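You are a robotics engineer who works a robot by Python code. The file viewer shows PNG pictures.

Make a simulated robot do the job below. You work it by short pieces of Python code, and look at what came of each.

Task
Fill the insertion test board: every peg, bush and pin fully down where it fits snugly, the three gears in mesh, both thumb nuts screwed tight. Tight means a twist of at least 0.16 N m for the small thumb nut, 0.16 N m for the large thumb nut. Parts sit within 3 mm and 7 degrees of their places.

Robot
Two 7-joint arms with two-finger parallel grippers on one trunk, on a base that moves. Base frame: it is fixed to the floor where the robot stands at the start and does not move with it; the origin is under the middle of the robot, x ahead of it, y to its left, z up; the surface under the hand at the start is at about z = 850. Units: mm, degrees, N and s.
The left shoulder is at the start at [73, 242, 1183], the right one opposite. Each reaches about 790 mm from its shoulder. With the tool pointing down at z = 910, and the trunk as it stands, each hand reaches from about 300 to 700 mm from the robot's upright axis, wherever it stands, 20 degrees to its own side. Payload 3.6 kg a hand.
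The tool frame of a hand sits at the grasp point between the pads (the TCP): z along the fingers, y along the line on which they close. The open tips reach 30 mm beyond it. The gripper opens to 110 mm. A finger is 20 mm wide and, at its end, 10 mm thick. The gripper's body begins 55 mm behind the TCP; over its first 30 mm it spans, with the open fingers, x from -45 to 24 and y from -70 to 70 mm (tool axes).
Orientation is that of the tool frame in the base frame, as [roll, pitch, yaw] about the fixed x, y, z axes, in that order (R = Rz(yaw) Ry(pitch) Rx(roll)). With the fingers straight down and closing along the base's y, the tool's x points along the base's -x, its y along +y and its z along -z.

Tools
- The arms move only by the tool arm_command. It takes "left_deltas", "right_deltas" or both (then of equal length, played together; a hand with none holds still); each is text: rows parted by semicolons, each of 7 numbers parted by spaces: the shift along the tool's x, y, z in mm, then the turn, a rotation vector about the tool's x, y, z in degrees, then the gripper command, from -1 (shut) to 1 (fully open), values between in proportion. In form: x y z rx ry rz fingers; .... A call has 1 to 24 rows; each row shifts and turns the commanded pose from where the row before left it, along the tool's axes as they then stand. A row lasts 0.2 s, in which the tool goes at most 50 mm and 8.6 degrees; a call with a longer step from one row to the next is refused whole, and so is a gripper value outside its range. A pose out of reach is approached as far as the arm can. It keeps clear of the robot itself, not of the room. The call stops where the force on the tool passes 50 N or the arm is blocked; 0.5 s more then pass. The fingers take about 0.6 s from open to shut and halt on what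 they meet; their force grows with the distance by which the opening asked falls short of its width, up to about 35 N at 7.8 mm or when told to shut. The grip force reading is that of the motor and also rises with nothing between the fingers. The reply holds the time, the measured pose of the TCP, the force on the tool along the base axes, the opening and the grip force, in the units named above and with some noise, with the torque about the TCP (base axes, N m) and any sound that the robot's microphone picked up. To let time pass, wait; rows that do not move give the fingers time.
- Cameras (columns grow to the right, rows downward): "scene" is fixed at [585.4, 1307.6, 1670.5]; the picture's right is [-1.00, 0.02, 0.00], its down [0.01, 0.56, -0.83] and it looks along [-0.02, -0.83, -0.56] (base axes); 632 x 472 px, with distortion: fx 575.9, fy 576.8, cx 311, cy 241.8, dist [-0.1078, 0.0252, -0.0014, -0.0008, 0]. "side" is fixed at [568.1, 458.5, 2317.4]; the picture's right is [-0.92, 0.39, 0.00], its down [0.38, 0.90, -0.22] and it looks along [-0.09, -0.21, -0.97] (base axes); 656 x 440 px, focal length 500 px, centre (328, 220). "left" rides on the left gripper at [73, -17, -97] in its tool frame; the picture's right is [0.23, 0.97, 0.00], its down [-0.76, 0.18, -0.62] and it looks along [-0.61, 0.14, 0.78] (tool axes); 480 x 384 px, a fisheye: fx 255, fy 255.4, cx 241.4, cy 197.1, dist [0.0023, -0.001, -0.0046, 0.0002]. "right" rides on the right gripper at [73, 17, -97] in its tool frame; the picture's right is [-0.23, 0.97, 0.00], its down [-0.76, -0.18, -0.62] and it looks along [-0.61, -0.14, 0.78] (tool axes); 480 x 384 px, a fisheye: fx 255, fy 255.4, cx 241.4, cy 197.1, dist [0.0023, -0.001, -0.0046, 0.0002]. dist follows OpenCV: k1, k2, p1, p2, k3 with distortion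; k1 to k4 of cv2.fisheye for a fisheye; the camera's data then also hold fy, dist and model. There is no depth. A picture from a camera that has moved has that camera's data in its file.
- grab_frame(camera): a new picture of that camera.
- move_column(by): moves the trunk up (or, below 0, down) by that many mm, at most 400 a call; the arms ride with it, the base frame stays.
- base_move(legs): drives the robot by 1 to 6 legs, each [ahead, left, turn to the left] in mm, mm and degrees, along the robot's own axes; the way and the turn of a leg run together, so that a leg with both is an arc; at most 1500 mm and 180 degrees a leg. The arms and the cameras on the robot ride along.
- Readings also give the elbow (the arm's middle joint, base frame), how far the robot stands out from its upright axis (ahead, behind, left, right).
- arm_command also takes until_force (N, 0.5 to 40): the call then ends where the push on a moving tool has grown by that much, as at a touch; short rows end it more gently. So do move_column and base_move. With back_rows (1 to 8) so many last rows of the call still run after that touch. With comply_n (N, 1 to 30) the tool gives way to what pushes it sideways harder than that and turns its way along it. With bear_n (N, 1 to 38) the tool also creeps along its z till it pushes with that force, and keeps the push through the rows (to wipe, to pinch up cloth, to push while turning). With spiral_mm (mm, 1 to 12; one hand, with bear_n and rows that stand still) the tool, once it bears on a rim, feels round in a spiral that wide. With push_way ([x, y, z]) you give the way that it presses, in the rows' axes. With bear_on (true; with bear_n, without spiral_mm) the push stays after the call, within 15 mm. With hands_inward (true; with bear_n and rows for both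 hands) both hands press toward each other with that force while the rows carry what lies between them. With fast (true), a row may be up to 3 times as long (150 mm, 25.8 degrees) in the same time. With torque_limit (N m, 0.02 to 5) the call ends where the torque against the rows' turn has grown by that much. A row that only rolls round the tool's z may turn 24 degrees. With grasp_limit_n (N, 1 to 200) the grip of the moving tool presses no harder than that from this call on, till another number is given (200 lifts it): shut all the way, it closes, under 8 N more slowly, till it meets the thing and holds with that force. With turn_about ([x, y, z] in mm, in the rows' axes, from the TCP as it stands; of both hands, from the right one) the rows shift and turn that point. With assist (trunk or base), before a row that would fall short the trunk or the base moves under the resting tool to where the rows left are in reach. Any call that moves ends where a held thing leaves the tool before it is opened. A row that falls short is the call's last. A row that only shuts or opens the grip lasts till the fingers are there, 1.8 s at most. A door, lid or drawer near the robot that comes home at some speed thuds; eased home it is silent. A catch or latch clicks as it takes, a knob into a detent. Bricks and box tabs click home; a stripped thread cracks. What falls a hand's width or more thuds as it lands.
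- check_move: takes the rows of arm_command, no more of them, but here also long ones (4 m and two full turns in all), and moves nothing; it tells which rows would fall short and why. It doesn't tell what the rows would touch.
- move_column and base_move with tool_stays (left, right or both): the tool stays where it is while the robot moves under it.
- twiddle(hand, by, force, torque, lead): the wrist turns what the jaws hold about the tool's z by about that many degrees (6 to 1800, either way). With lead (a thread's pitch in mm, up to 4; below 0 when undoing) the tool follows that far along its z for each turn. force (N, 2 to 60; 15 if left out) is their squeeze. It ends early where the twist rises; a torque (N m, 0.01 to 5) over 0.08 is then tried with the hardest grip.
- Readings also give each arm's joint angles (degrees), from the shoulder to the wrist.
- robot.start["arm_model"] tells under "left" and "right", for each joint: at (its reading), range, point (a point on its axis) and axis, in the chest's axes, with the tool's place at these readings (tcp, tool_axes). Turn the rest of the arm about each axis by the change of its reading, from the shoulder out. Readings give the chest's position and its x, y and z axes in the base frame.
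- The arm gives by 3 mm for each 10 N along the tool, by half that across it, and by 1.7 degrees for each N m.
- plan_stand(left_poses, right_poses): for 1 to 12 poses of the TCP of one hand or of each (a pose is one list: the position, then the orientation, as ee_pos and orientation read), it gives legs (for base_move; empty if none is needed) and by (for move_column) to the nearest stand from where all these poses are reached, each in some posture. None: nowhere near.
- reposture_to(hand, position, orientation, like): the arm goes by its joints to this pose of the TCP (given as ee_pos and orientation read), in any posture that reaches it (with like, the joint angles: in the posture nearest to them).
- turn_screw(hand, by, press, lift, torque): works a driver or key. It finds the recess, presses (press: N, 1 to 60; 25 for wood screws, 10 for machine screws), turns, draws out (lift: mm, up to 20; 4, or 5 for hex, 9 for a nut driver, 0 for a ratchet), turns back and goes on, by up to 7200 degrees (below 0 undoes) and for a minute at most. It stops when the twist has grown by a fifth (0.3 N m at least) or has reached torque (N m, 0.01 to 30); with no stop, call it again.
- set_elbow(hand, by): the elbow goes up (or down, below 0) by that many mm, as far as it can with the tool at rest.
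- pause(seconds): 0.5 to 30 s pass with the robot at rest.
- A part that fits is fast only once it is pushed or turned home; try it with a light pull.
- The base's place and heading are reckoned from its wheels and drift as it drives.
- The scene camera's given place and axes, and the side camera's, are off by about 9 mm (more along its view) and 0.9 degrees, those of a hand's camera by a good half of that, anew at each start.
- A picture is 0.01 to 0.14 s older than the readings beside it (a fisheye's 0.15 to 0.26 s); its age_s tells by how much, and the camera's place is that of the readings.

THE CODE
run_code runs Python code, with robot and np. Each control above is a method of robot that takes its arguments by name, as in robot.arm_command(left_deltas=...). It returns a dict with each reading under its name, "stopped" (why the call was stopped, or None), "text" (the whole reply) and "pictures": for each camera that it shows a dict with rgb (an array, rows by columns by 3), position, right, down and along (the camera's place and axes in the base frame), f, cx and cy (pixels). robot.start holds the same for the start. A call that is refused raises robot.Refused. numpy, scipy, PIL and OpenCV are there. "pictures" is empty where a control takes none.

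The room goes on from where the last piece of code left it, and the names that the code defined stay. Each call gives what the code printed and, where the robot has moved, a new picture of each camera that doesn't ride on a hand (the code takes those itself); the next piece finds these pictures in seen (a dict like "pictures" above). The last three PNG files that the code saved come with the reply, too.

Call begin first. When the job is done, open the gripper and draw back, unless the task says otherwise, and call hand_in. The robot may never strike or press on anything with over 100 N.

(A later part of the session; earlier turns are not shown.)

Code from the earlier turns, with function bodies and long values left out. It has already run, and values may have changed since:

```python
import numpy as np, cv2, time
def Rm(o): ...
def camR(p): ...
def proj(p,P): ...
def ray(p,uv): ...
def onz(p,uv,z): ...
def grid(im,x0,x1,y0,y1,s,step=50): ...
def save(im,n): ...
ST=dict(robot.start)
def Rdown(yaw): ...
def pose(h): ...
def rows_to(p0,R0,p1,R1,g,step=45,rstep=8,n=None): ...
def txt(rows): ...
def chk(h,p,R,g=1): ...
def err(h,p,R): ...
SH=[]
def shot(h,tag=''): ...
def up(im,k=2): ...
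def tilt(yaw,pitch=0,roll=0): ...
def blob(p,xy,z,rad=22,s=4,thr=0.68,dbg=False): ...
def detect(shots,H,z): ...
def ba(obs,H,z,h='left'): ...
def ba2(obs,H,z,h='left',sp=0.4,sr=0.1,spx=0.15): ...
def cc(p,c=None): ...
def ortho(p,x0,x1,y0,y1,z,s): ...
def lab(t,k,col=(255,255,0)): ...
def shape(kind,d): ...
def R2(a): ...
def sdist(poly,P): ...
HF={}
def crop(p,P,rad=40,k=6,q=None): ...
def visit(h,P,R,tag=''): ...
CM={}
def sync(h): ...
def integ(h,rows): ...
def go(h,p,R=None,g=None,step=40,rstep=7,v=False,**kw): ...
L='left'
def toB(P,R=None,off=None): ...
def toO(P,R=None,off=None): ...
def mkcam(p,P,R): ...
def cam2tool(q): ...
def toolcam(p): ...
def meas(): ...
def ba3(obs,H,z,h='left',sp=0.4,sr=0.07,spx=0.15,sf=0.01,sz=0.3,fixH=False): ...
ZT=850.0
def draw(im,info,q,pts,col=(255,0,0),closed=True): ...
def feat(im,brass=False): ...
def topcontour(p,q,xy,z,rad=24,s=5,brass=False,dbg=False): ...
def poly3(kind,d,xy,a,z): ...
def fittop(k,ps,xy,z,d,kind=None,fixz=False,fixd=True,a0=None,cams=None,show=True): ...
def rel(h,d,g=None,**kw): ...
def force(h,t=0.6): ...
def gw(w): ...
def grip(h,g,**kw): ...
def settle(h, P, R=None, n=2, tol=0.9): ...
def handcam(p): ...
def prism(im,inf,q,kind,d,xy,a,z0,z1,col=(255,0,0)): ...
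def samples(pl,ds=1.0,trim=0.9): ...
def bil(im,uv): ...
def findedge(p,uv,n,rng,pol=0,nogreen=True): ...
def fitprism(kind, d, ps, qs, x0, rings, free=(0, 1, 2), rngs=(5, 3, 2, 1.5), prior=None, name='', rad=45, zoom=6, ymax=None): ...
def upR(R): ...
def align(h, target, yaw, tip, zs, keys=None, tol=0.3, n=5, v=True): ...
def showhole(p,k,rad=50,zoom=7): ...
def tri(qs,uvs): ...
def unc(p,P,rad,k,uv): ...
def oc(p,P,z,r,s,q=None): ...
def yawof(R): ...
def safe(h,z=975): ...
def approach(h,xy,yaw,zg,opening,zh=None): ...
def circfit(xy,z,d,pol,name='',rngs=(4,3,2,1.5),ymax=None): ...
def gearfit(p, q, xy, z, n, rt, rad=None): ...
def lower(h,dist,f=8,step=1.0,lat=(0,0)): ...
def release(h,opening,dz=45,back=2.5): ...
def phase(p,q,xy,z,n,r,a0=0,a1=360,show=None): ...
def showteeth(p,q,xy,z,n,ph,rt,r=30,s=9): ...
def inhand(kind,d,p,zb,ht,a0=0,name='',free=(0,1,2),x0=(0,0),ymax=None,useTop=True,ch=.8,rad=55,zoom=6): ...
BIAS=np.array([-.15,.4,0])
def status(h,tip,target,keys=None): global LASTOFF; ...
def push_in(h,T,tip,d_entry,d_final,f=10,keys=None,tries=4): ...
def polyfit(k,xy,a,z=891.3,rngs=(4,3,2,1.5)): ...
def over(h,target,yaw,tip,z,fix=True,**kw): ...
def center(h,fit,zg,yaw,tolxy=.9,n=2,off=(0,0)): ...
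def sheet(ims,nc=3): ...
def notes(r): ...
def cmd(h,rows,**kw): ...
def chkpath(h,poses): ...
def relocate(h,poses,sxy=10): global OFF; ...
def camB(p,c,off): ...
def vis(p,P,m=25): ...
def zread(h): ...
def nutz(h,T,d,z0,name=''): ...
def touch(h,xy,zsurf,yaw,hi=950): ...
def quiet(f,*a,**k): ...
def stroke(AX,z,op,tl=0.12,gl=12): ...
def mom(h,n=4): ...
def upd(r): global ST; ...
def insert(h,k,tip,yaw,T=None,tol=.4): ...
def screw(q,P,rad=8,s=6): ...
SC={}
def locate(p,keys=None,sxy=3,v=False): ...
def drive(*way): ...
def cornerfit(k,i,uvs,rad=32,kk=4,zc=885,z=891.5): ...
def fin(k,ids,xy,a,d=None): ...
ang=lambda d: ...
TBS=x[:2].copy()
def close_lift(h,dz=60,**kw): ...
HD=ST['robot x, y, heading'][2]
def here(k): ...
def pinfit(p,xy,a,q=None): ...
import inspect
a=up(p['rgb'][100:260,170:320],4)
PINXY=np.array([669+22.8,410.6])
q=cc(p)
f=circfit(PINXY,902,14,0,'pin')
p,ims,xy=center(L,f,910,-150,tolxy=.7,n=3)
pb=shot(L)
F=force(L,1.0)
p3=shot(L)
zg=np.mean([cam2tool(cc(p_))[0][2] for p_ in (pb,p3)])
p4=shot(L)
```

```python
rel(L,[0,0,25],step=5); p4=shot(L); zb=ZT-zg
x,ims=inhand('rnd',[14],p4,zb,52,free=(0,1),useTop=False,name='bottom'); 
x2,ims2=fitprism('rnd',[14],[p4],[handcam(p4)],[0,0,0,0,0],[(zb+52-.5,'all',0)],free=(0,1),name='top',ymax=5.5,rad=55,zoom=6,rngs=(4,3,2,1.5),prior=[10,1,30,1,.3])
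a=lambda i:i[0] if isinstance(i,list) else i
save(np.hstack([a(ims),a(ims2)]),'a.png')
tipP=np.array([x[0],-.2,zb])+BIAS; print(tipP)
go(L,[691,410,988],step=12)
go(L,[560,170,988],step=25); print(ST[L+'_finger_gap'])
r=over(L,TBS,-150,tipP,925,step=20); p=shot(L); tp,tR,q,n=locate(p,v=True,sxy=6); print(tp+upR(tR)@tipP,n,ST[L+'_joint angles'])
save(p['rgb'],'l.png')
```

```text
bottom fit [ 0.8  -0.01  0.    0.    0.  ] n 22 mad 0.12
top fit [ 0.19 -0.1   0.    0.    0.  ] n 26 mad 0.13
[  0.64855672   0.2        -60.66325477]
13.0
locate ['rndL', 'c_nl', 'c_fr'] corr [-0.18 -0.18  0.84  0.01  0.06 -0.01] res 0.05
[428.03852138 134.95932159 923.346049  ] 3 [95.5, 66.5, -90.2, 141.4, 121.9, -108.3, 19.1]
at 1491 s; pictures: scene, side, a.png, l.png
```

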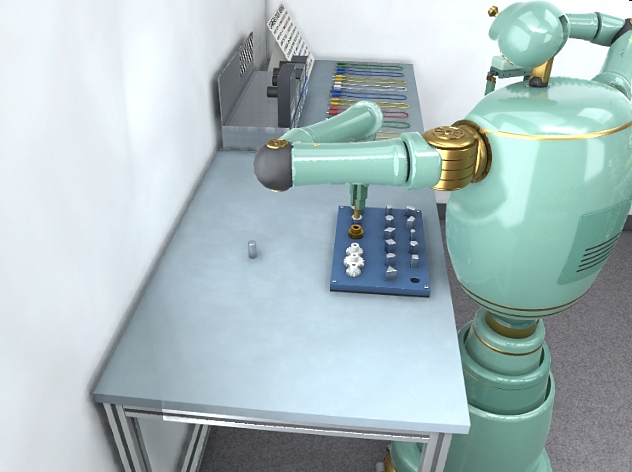

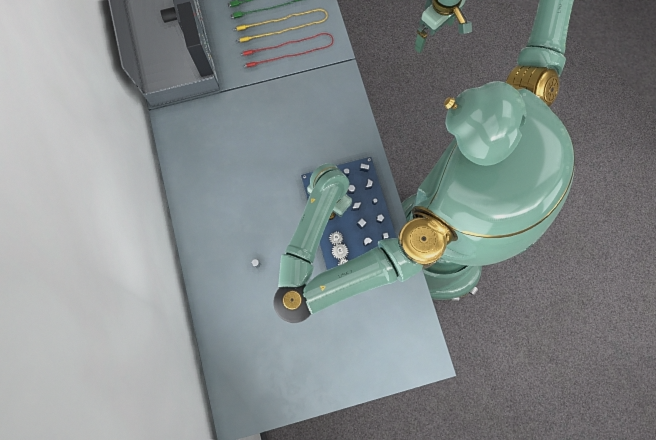

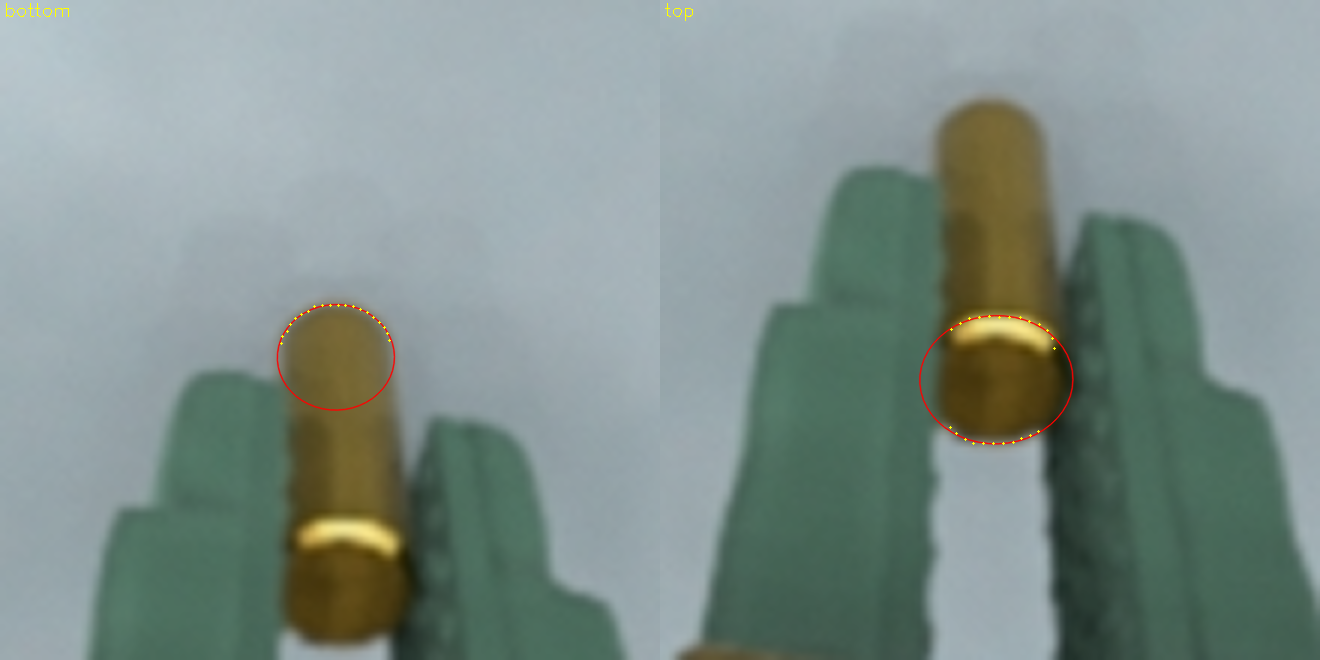

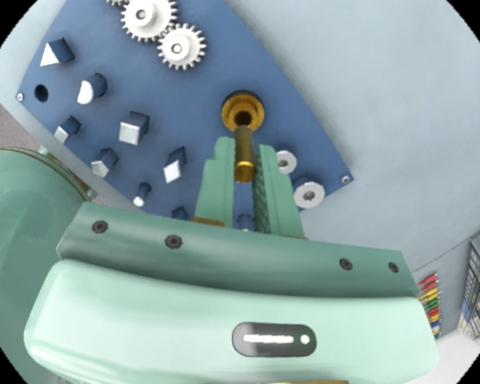

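```python
def ring(p,q,c,z,ds,rad=45,zoom=8):
    im,o=crop(p,[*c[:2],z],rad,zoom,q)[:2]
    return im
imA=crop(p,[*TBS[:2],898],40,8,q)
print(type(imA),len(imA),[getattr(z,'shape',z) for z in imA]); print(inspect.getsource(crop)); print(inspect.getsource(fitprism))
o1=ortho(q,TBS[0]-22,TBS[0]+22,TBS[1]-22,TBS[1]+22,898,14)
over(L,TBS,-150,tipP,906,step=6,until_force=3)
pa,tp,tR,e=align(L,TBS,-150,tipP,902,tol=.3,n=3)
o2=ortho(pa['q_b'],TBS[0]-22,TBS[0]+22,TBS[1]-22,TBS[1]+22,898,14)
import cv2
outs=[]
for o in (o1,o2):
    o=np.ascontiguousarray(o)
    for d in (14,22): cv2.circle(o,(308,308),int(d/2*14),(255,0,0),1)
    outs.append(o)
save(np.hstack(outs),'a.png'); save(crop(pa,[*TBS[:2],898],45,8,pa['q_b'])[0],'l.png')
```

```text
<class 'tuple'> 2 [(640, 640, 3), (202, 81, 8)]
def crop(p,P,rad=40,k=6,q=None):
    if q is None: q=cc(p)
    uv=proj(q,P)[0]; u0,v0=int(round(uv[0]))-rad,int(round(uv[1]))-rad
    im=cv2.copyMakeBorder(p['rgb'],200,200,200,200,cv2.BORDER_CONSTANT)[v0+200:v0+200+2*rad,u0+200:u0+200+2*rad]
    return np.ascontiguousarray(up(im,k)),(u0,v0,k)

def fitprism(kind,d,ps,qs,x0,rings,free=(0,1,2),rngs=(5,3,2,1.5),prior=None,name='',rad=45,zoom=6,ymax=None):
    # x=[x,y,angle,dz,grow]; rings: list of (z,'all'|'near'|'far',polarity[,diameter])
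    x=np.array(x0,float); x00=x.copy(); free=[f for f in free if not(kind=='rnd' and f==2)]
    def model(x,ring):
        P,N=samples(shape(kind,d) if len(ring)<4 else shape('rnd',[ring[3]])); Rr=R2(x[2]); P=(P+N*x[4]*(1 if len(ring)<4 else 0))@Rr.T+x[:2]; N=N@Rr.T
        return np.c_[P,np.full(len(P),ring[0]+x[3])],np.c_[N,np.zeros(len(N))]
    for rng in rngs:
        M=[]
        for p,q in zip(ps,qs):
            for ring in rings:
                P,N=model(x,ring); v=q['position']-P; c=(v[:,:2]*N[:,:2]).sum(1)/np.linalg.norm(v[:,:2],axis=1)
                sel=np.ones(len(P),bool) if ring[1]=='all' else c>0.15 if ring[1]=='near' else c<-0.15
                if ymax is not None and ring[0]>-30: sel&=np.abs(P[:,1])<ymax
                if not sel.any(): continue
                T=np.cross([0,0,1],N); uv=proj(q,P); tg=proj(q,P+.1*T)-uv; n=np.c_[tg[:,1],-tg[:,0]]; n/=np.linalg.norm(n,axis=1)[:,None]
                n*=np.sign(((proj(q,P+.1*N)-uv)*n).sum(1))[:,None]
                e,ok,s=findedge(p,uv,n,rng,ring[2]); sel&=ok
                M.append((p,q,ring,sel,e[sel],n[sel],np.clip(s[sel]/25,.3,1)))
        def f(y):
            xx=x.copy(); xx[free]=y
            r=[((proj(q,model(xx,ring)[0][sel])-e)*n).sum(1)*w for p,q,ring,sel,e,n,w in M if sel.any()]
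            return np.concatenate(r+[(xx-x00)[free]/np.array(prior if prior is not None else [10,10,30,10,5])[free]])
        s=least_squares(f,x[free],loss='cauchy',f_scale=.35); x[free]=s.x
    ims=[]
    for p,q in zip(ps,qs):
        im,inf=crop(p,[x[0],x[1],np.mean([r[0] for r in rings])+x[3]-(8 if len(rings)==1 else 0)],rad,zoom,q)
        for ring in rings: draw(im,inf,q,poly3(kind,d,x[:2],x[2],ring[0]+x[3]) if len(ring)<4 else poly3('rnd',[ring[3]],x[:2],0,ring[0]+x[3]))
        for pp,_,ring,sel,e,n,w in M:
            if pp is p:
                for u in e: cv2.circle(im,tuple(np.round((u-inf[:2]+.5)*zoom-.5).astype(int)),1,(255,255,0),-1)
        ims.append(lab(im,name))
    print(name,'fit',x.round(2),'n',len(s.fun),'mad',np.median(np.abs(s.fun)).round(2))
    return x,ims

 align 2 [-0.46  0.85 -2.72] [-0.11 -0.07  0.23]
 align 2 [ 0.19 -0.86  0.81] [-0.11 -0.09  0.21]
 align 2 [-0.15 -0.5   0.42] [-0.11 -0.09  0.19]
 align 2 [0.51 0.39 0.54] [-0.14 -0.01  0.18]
at 1496 s; pictures: scene, side, a.png, l.png
```

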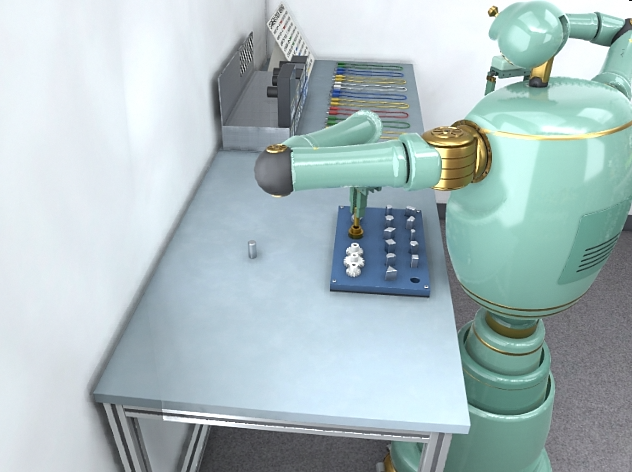

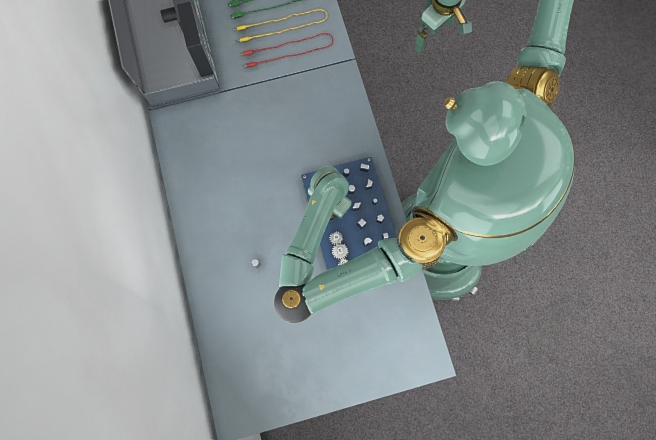

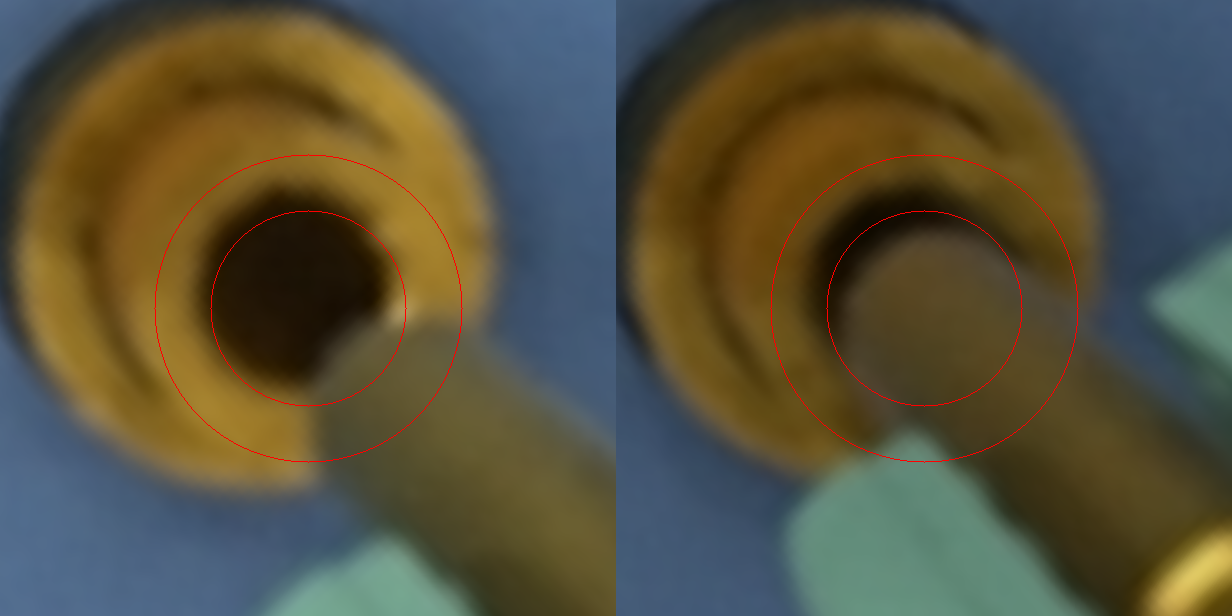

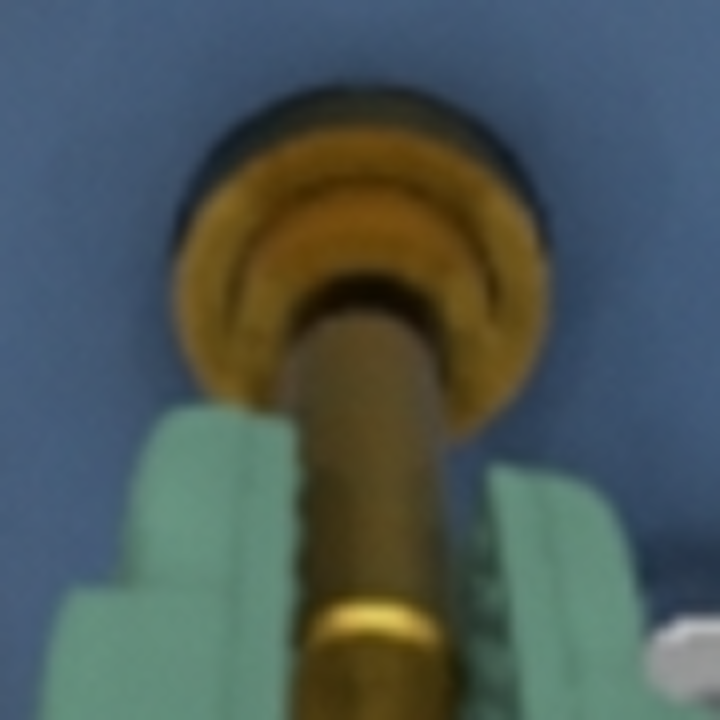

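```python
rel(L,[.7,.55,0]); 
r=lower(L,9,f=4,step=.7); d,F,p=status(L,tipP,TBS)
save(crop(p,[*TBS[:2],898],45,8,p['q_b'])[0],'l.png')
```

```text
depth -22.3 off [0.98 0.24] F [-0.57 -0.75  1.44] M [-0.05, 0.02, 0.01] gap 13.0 n 2
at 1500 s; pictures: scene, side, l.png
```

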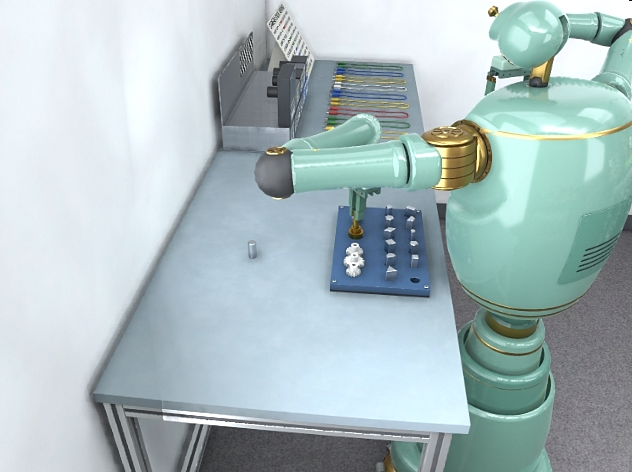

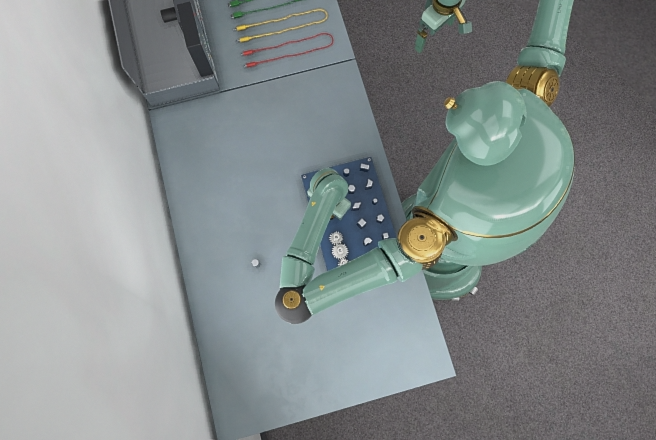

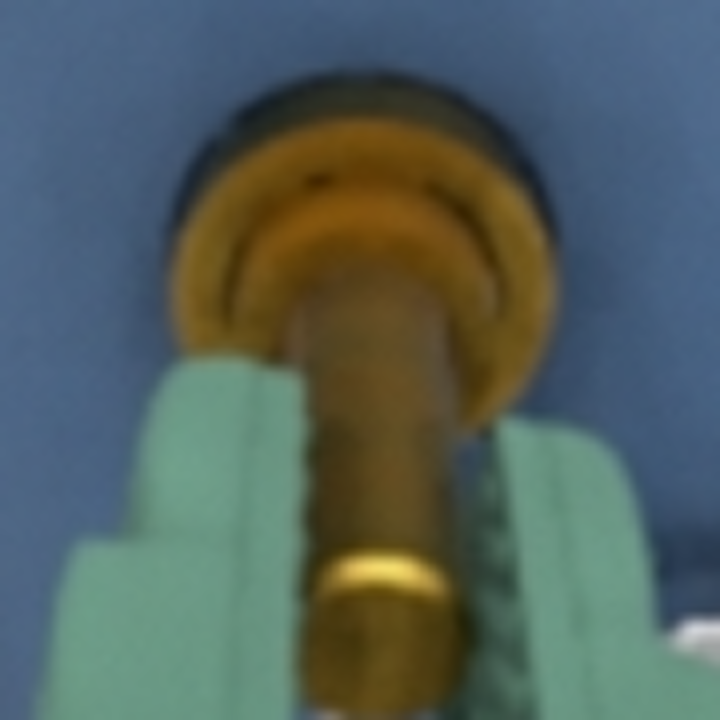

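```python
for i in range(4):
    dist=min(8,1.0-d)
    if dist<1: break
    r=lower(L,dist,f=6,step=1,lat=np.clip(F[:2]*.3,-.5,.5)); d,F,p=status(L,tipP,TBS)
    if r['stopped']: break
save(crop(p,[*TBS[:2],898],45,8,p['q_b'])[0],'l.png')
```

```text
depth -12.6 off [ 0.47 -0.04] F [-2.45 -1.69  0.42] M [-0.1, 0.13, 0.02] gap 13.0 n 1
no landmarks seen
depth -3.9 off [ 0.05 -0.72] F [ 0.28  0.04 -0.34] M [0.01, 0.02, -0.02] gap 13.0 n 0
no landmarks seen
depth 0.3 off [0.19 0.89] F [-0.01  0.01 -0.22] M [-0.02, -0.02, 0.01] gap 13.0 n 0
at 1509 s; pictures: scene, side, l.png
```

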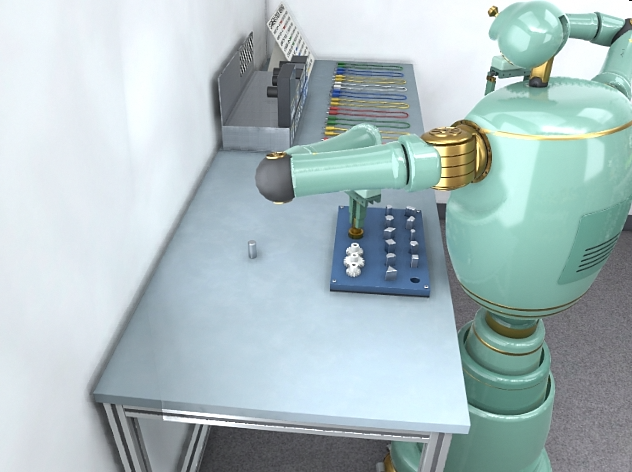

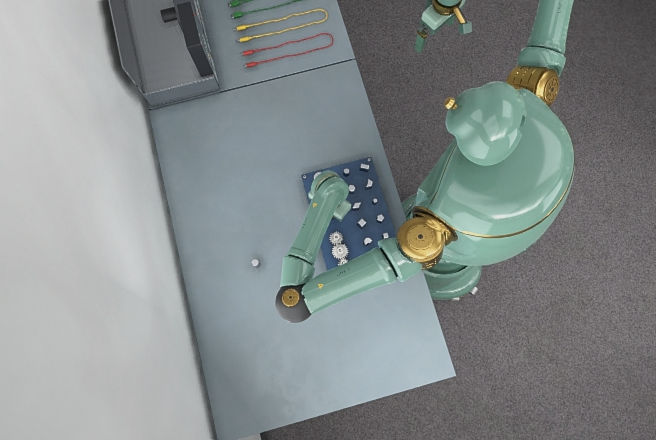

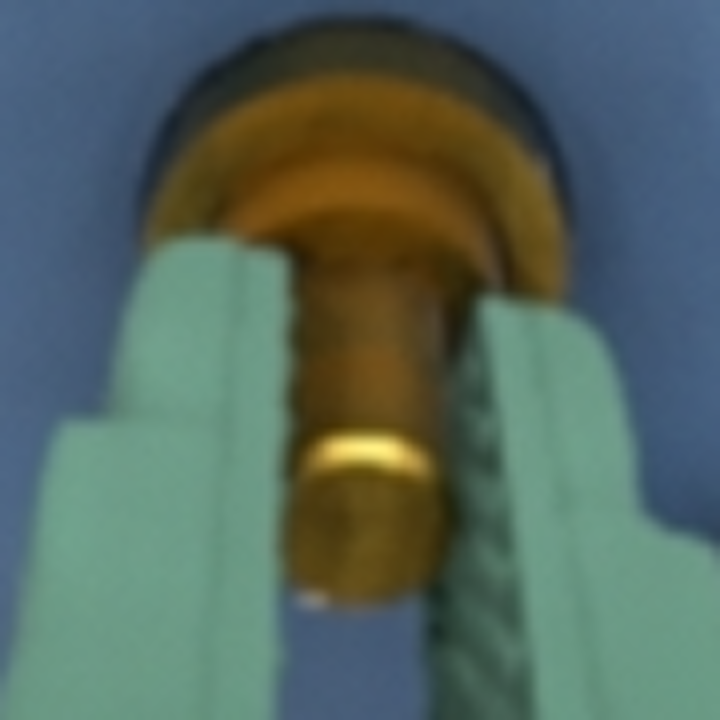

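```python
r=lower(L,2,f=4); grip(L,gw(17)); grip(L,gw(26),grasp_limit_n=200); force(L,1.0); p1=shot(L)
rel(L,[0,0,30],step=8); p2=shot(L)
xyO=CM[L][0][:2].copy()
zt=quiet(touch,L,xyO,908,-150,hi=962)
p3=shot(L)
save(np.hstack([up(p_['rgb'][80:200,185:305],5) for p_ in (p1,p2)]),'l.png')
```

```text
touch [907.   908.6  907.74] 907.78
at 1528 s; pictures: scene, side, l.png
```

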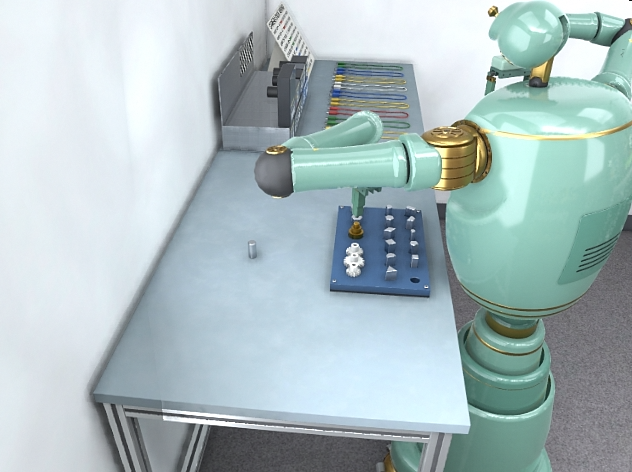

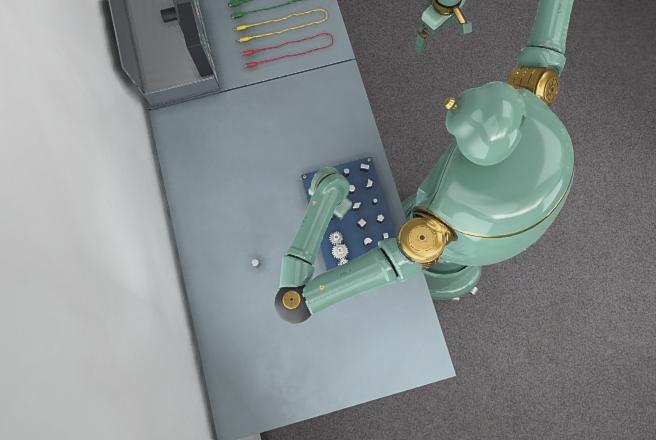

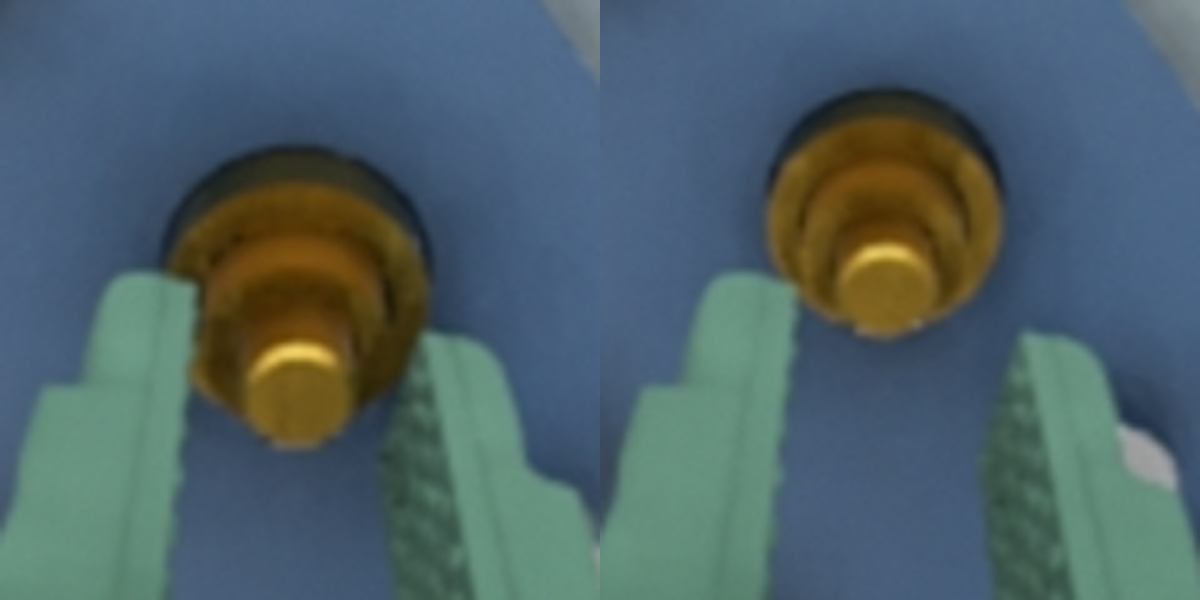

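```python
safe(L,990); xy0=here('rndL'); print(xy0)
print(chkpath(L,[([560,190,990],tilt(-90)),([*xy0[:2],990],tilt(-20)),([*xy0[:2],903],tilt(-20))]))
go(L,[560,190,990],tilt(-90),g=gw(40)); go(L,[*xy0[:2],990],tilt(-20))
p=approach(L,xy0,-20,903,40)
f=circfit(xy0,891.6,20,0,'rndL'); p,ims,xy=center(L,f,903,-20,tolxy=.7,n=3)
save(ims[0],'a.png'); save(p['rgb'],'l.png')
```

```text
[684.53517593 211.33283056   0.38274407]
every row is in reach
rndL fit [684.27 212.63   0.     0.    -0.43] n 50 mad 0.25
 centre [ -1.39   1.54 -44.99]
rndL fit [684.97 211.8    0.     0.    -0.36] n 49 mad 0.26
 centre [ 0.88 -1.17 -0.32]
rndL fit [684.07 212.16   0.     0.    -0.53] n 51 mad 0.45
 centre [-0.53  0.99 -0.24]
rndL fit [684.6  212.07   0.     0.    -0.38] n 48 mad 0.22
 centre [ 0.36 -0.5   0.76]
at 1541 s; pictures: scene, side, a.png, l.png
```

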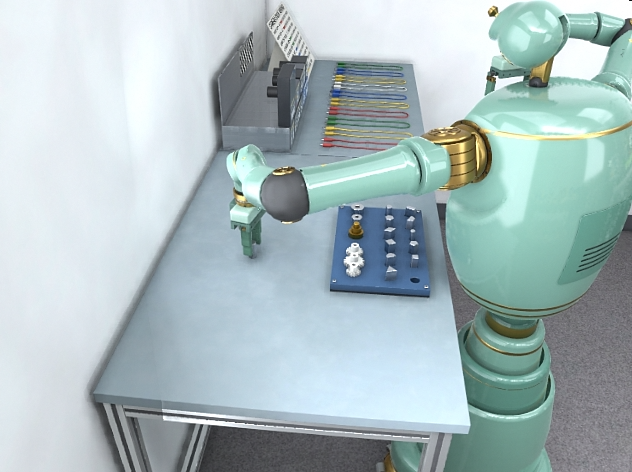

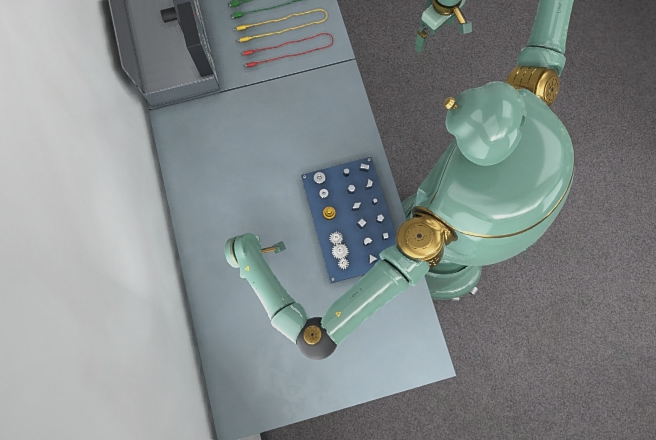

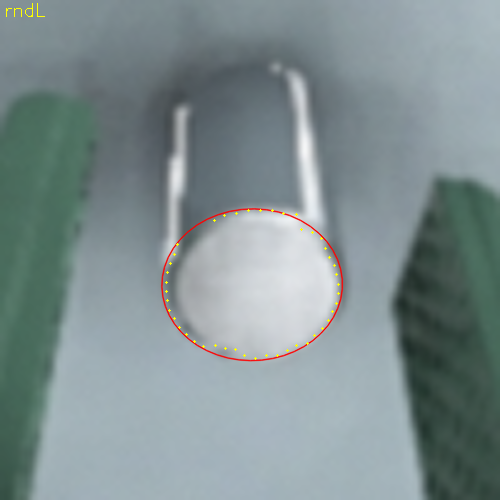

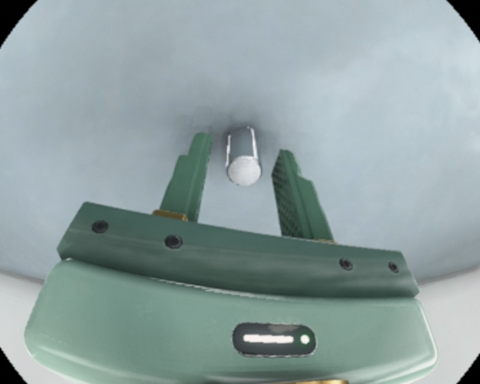

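```python
grip(L,gw(27)); pb=shot(L); grip(L,-1,grasp_limit_n=20); F=force(L,1.0); p3=shot(L); zg=np.mean([cam2tool(cc(p_))[0][2] for p_ in (pb,p3)])
g0=ST[L+'_finger_gap']; print('gap',g0,ST[L+'_finger_force'],F,zg)
rel(L,[0,0,3],step=1); print(force(L,1.5),ST[L+'_finger_gap']); assert abs(ST[L+'_finger_gap']-g0)<.6
rel(L,[0,0,25],step=5); p4=shot(L); zb=ZT-zg
x,ims=inhand('rnd',[20],p4,zb,42,free=(0,1),useTop=False,name='bottom'); 
x2,ims2=fitprism('rnd',[20],[p4],[handcam(p4)],[0,0,0,0,0],[(zb+42-.5,'all',0)],free=(0,1,4),name='top',ymax=8,rad=55,zoom=6,rngs=(4,3,2,1.5),prior=[10,1,30,1,.3])
save(np.hstack([ims[0],ims2[0]]),'a.png')
go(L,[*CM[L][0][:2],990],step=12); print(ST[L+'_finger_gap'])
PO=toO([*HF['rndL'][:2],0])
print(PO,chkpath(L,[([520,380,990],tilt(-20)),([*PO[:2],990],tilt(-20)),([*PO[:2],905],tilt(-20))]))
```

```text
gap 18.8 20.9 [0.21 0.17 0.12] 902.404495717555
[-0.22 -0.26 -0.54] 18.8
bottom fit [ 0.46 -0.18  0.    0.    0.  ] n 21 mad 0.16
top fit [ 0.19 -0.18  0.    0.   -0.04] n 27 mad 0.15
18.8
[312.71090803 330.27440515   0.        ] left hand would fall short: row 6, 7, 8, 9, 10, 11, 12 (row 6: joint 4 at its end (1 is at the shoulder); short by 23.0 mm and 0.0 degrees; the last pose is in reach with the trunk moved by 150.0 mm; with assist the robot looks for a place from which the rows are in reach)
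at 1551 s; pictures: scene, side, a.png
```

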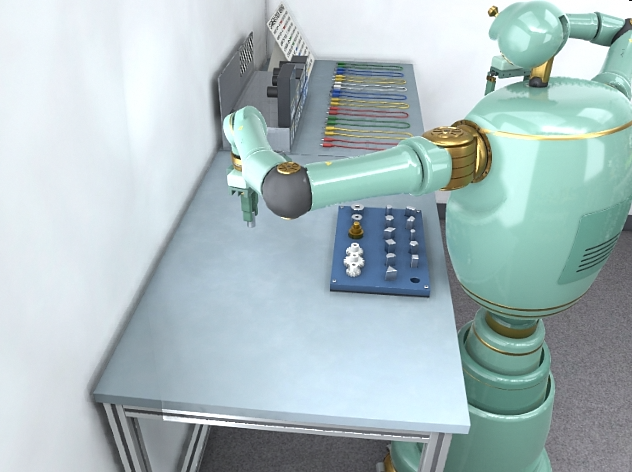

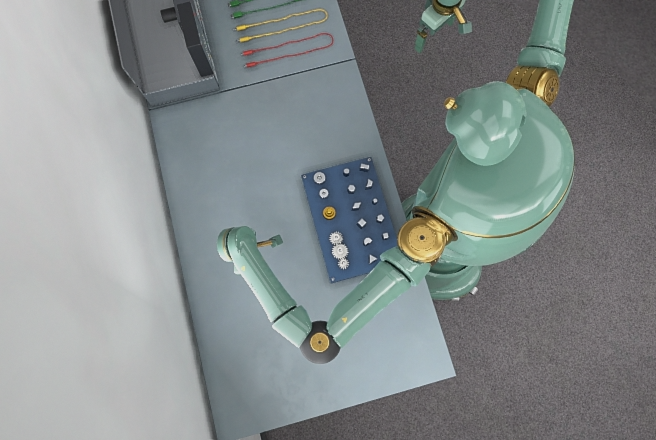

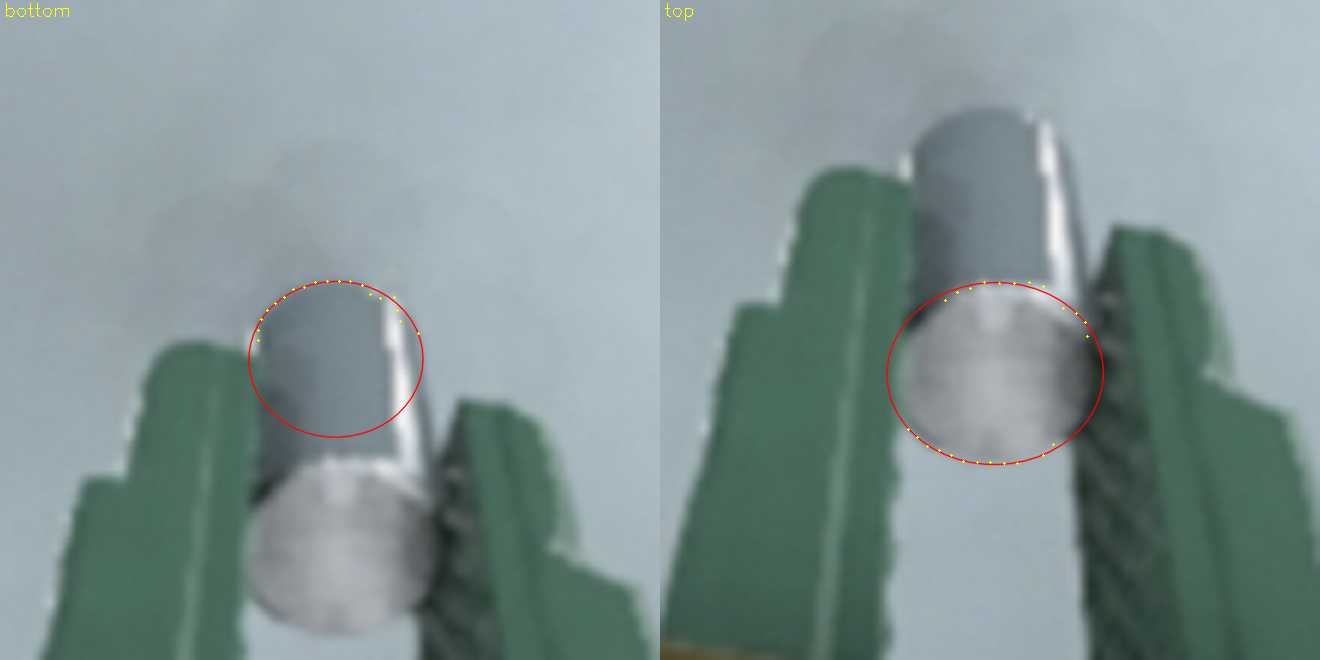

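```python
tipR=np.array([x[0],-.2,zb])+BIAS; print(tipR)
ok=drive((-80,432,HD)); print(ok,ST[L+'_finger_gap'],CM[L][0])
go(L,[470,340,1000],tilt(-90))
relocate(L,[([420,310,1000],tilt(-160)),([390,310,990],tilt(-175))])
p=SH[-1]; save(p['rgb'],'l.png')
PO=toO([*HF['rndL'][:2],0])
print(PO,chkpath(L,[([360,330,990],tilt(-100)),([*PO[:2],990],tilt(-30)),([*PO[:2],905],tilt(-30))]))
```

```text
[  0.30888516   0.2        -52.40449572]
base [-76.5, 436.1, -57.6] None []
True 18.8 [554.9 354.7 990.3]
locate ['rndL', 'c_nl', 'c_fl'] corr [-1.82 -1.41 -0.41  0.01 -0.04 -0.16] res 0.08
locate ['c_nl'] corr [-1.79 -1.19  0.   -0.    0.    0.01] res 0.0
OFF [ -6.06 -15.03  -1.9 ] dz [-0.47]
[314.47646961 331.22701952   0.        ] left hand would fall short: row 10, 11, 12, 13, 14, 15, 16, 17 (row 10: joint 4 at its end (1 is at the shoulder); short by 5.0 mm and 6.0 degrees; another posture of the arm reaches the last pose; with assist the robot looks for a place from which the rows are in reach)
at 1561 s; pictures: scene, side, l.png
```

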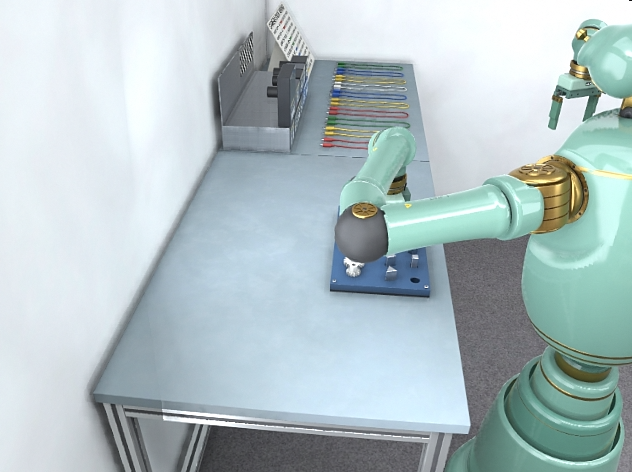

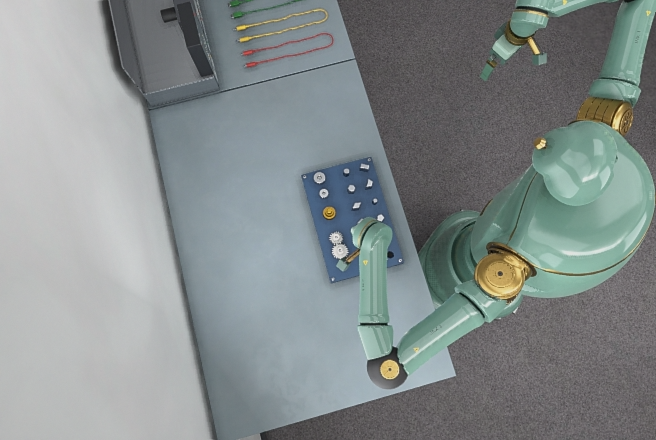

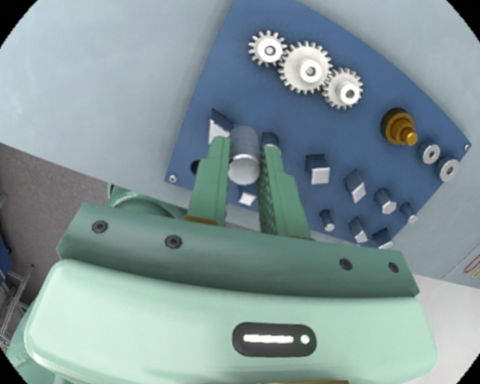

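```python
for yaw in (-60,-90,-120,-150):
    print(yaw,chkpath(L,[([370,330,975],tilt(yaw)),([*PO[:2],975],tilt(yaw)),([*PO[:2],905],tilt(yaw))])[:260])
print(ST[L+'_joint angles']); print({k:np.round(v[:3],1) for k,v in HF.items()}); print(SC)
```

```text
-60 left hand would fall short: row 11, 12, 13, 14, 15, 16 (row 11: joint 4 at its end (1 is at the shoulder); short by 11.0 mm and 0.0 degrees; another posture of the arm reaches the last pose; with assist the robot looks for a place from which the rows are in re
-90 left hand would fall short: row 11, 12, 13, 14, 15, 16, 17 (row 11: joint 4 at its end (1 is at the shoulder); short by 11.0 mm and 0.0 degrees; another posture of the arm reaches the last pose; with assist the robot looks for a place from which the rows are i
-120 left hand would fall short: row 11, 12, 13, 14, 15, 16, 17 (row 11: joint 4 at its end (1 is at the shoulder); short by 11.0 mm and 0.0 degrees; another posture of the arm reaches the last pose; with assist the robot looks for a place from which the rows are i
-150 left hand would fall short: row 11, 12 (row 11: joint 4 at its end (1 is at the shoulder); short by 10.0 mm and 0.0 degrees; another posture of the arm reaches the last pose; with assist the robot looks for a place from which the rows are in reach)
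[84.0, 78.5, -74.4, 132.6, 126.0, -113.5, -26.5]
{'tri': array([368.7, 309.9,  97.5]), 'half': array([360.9, 259.7, 102.5]), 'sqL': array([354.6, 202.8,  22.5]), 'dia': array([347.5, 149.5,  12.5]), 'hex': array([340.4,  96. ,   7.5]), 'rndM': array([333.4,  42.6,   0. ]), 'rndL': array([313.4, 317.3,   0. ]), 'sqS': array([306.3, 263.8,  -7.5]), 'pent': array([299.1, 210.3, -95.5]), 'rndS': array([292. , 156.9,   0. ]), 'trap': array([285. , 103.6, -37.5]), 'rect': array([277.9,  50.1, -37.5]), 'big': array([428.4, 135.7,   0. ])}
{'c_nl': array([293.46012011, 343.6077856 , 875.99302001]), 'c_nr': array([251.75075551,  28.90620077, 876.21713278]), 'c_fl': array([493.45126577, 316.97949514, 876.01619544]), 'c_fr': array([451.60868024,   2.0691304 , 875.96961039])}
at 1561 s; pictures: scene, side
```

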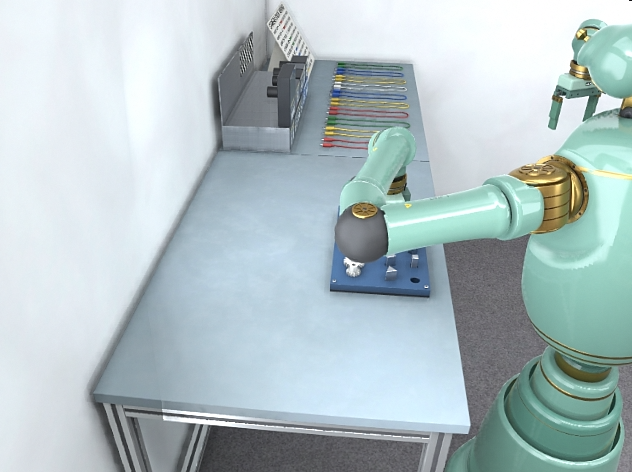

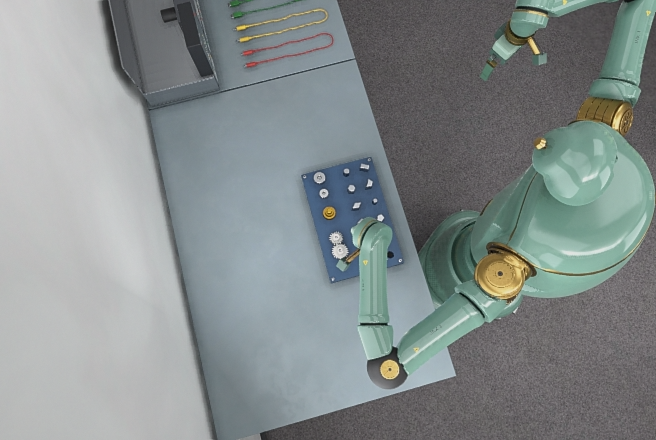

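```python
go(L,[440,280,1000],tilt(-150))
ok=drive((-118,495,HD)); print(ok,ST[L+'_finger_gap'],CM[L][0])
relocate(L,[([420,320,1000],tilt(-160)),([400,330,990],tilt(-130))])
PO=toO([*HF['rndL'][:2],0])
for yaw in (-60,-90):
    print(yaw,chkpath(L,[([370,330,980],tilt(yaw)),([*PO[:2],980],tilt(yaw)),([*PO[:2],905],tilt(yaw))])[:260])
save(SH[-1]['rgb'],'l.png')
```

```text
base [-119.3, 495.7, -57.6] None []
True 18.8 [ 398.3  339.8 1001.6]
locate ['c_nl', 'c_fl'] corr [ 0.38 -0.45  0.61 -0.    0.07  0.05] res 0.05
locate ['rndL', 'c_nl', 'c_fl'] corr [ 0.11 -0.24 -0.19  0.03 -0.    0.04] res 0.11
OFF [ -5.73 -15.43  -1.85] dz [ 0.68 -0.22]
-60 every row is in reach
-90 every row is in reach
at 1568 s; pictures: scene, side, l.png
```

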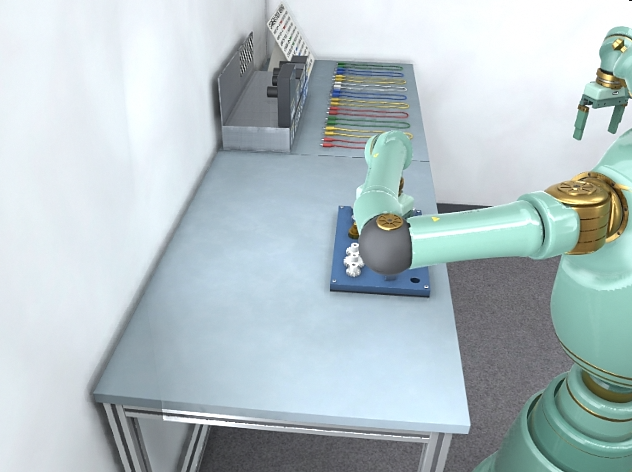

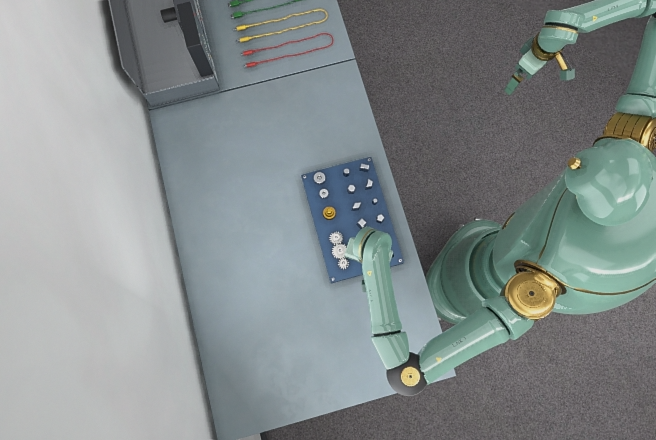

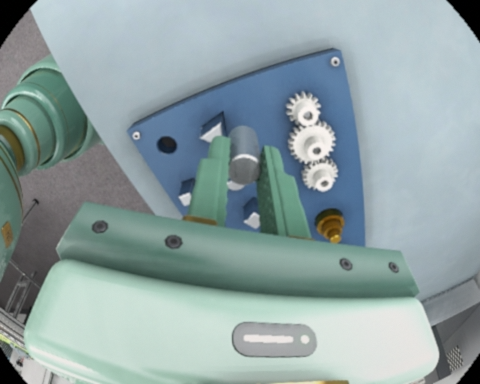

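```python
go(L,[370,330,980],tilt(-60))
ok,img=insert(L,'rndL',tipR,-60)
if img is not None: save(img,'a.png')
```

```text
align 1 [ 0.63 -0.74 -9.65] [0.15 0.11 0.29]
 align 1 [-0.03 -1.1  -0.54] [0.16 0.1  0.26]
 align 1 [-0.33  0.96 -0.07] [0.1  0.09 0.26]
 align 1 [-0.68  0.26 -0.17] [0.13 0.11 0.25]
depth -2.6 off [ 0.61 -0.3 ] F [ 0.15 -0.33 -0.34] M [-0.01, 0.0, 0.04] gap 18.8 n 1
depth -3.3 off [-0.57  0.67] F [-0.14  0.1  -0.33] M [0.0, 0.01, -0.01] gap 18.8 n 1
depth -3.2 off [-0.18  0.01] F [ 0.14  0.18 -0.13] M [0.02, 0.0, 0.0] gap 18.8 n 1
depth 5.9 off [ 0.03 -0.75] F [1.99 0.97 0.27] M [0.05, -0.14, 0.0] gap 18.8 n 1
STOPPED: stopped in row 16 (left hand): the force on the tool changed by as much as 
depth 15.9 off [ 0.12 -0.66] F [2.43 0.33 1.49] M [-0.02, -0.08, 0.02] gap 18.8 n 1
inserted True
at 1589 s; pictures: scene, side, a.png
```

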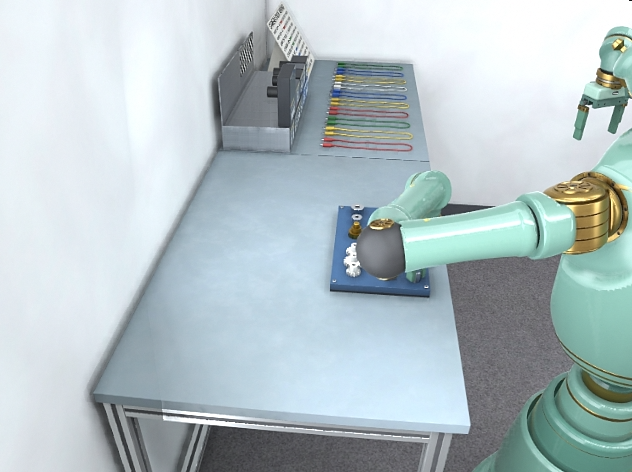

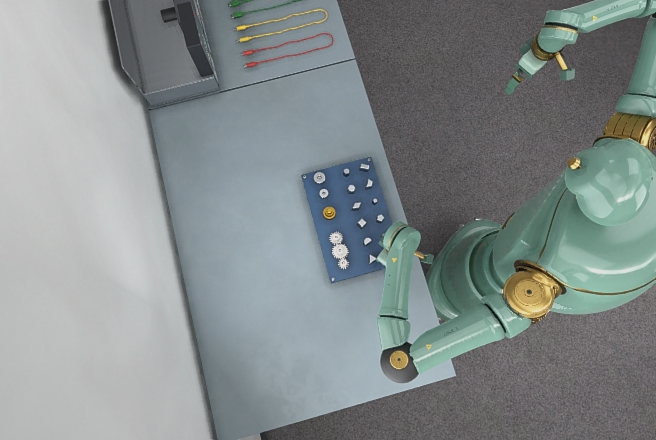

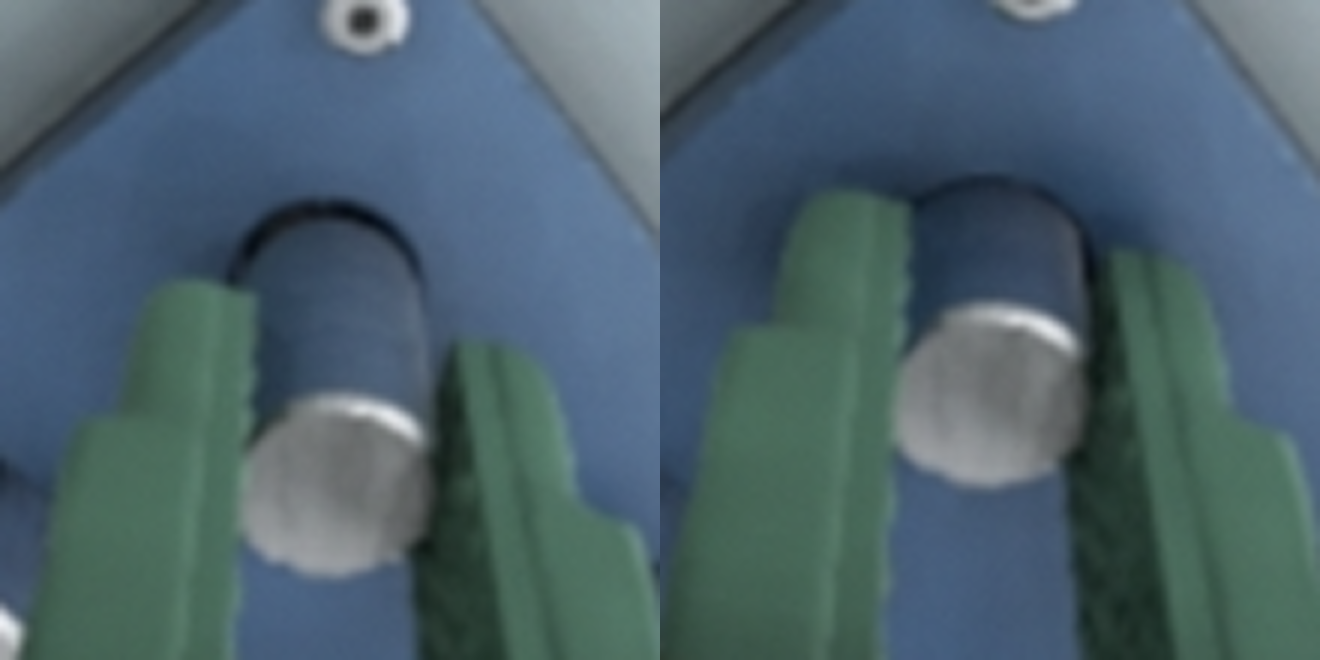

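```python
release(L,30,45,back=0); safe(L,985); grip(L,1,grasp_limit_n=200)
V=[]
for P,yaw in [([420,300,1010],-90),([440,200,1010],-180),([430,110,1010],-180),([330,160,1010],-180)]:
    t=chk(L,P,tilt(yaw))['text']
    if 'every row' not in t: print(P,t[:150]); continue
    go(L,P,tilt(yaw)); V.append(shot(L))
save(np.vstack([np.hstack([up(v['rgb'][0:240,60:420],2) for v in V[:2]]),np.hstack([up(v['rgb'][0:240,60:420],2) for v in (V+V)[2:4]])]),'a.png')
```

```text
at 1602 s; pictures: scene, side, a.png
```

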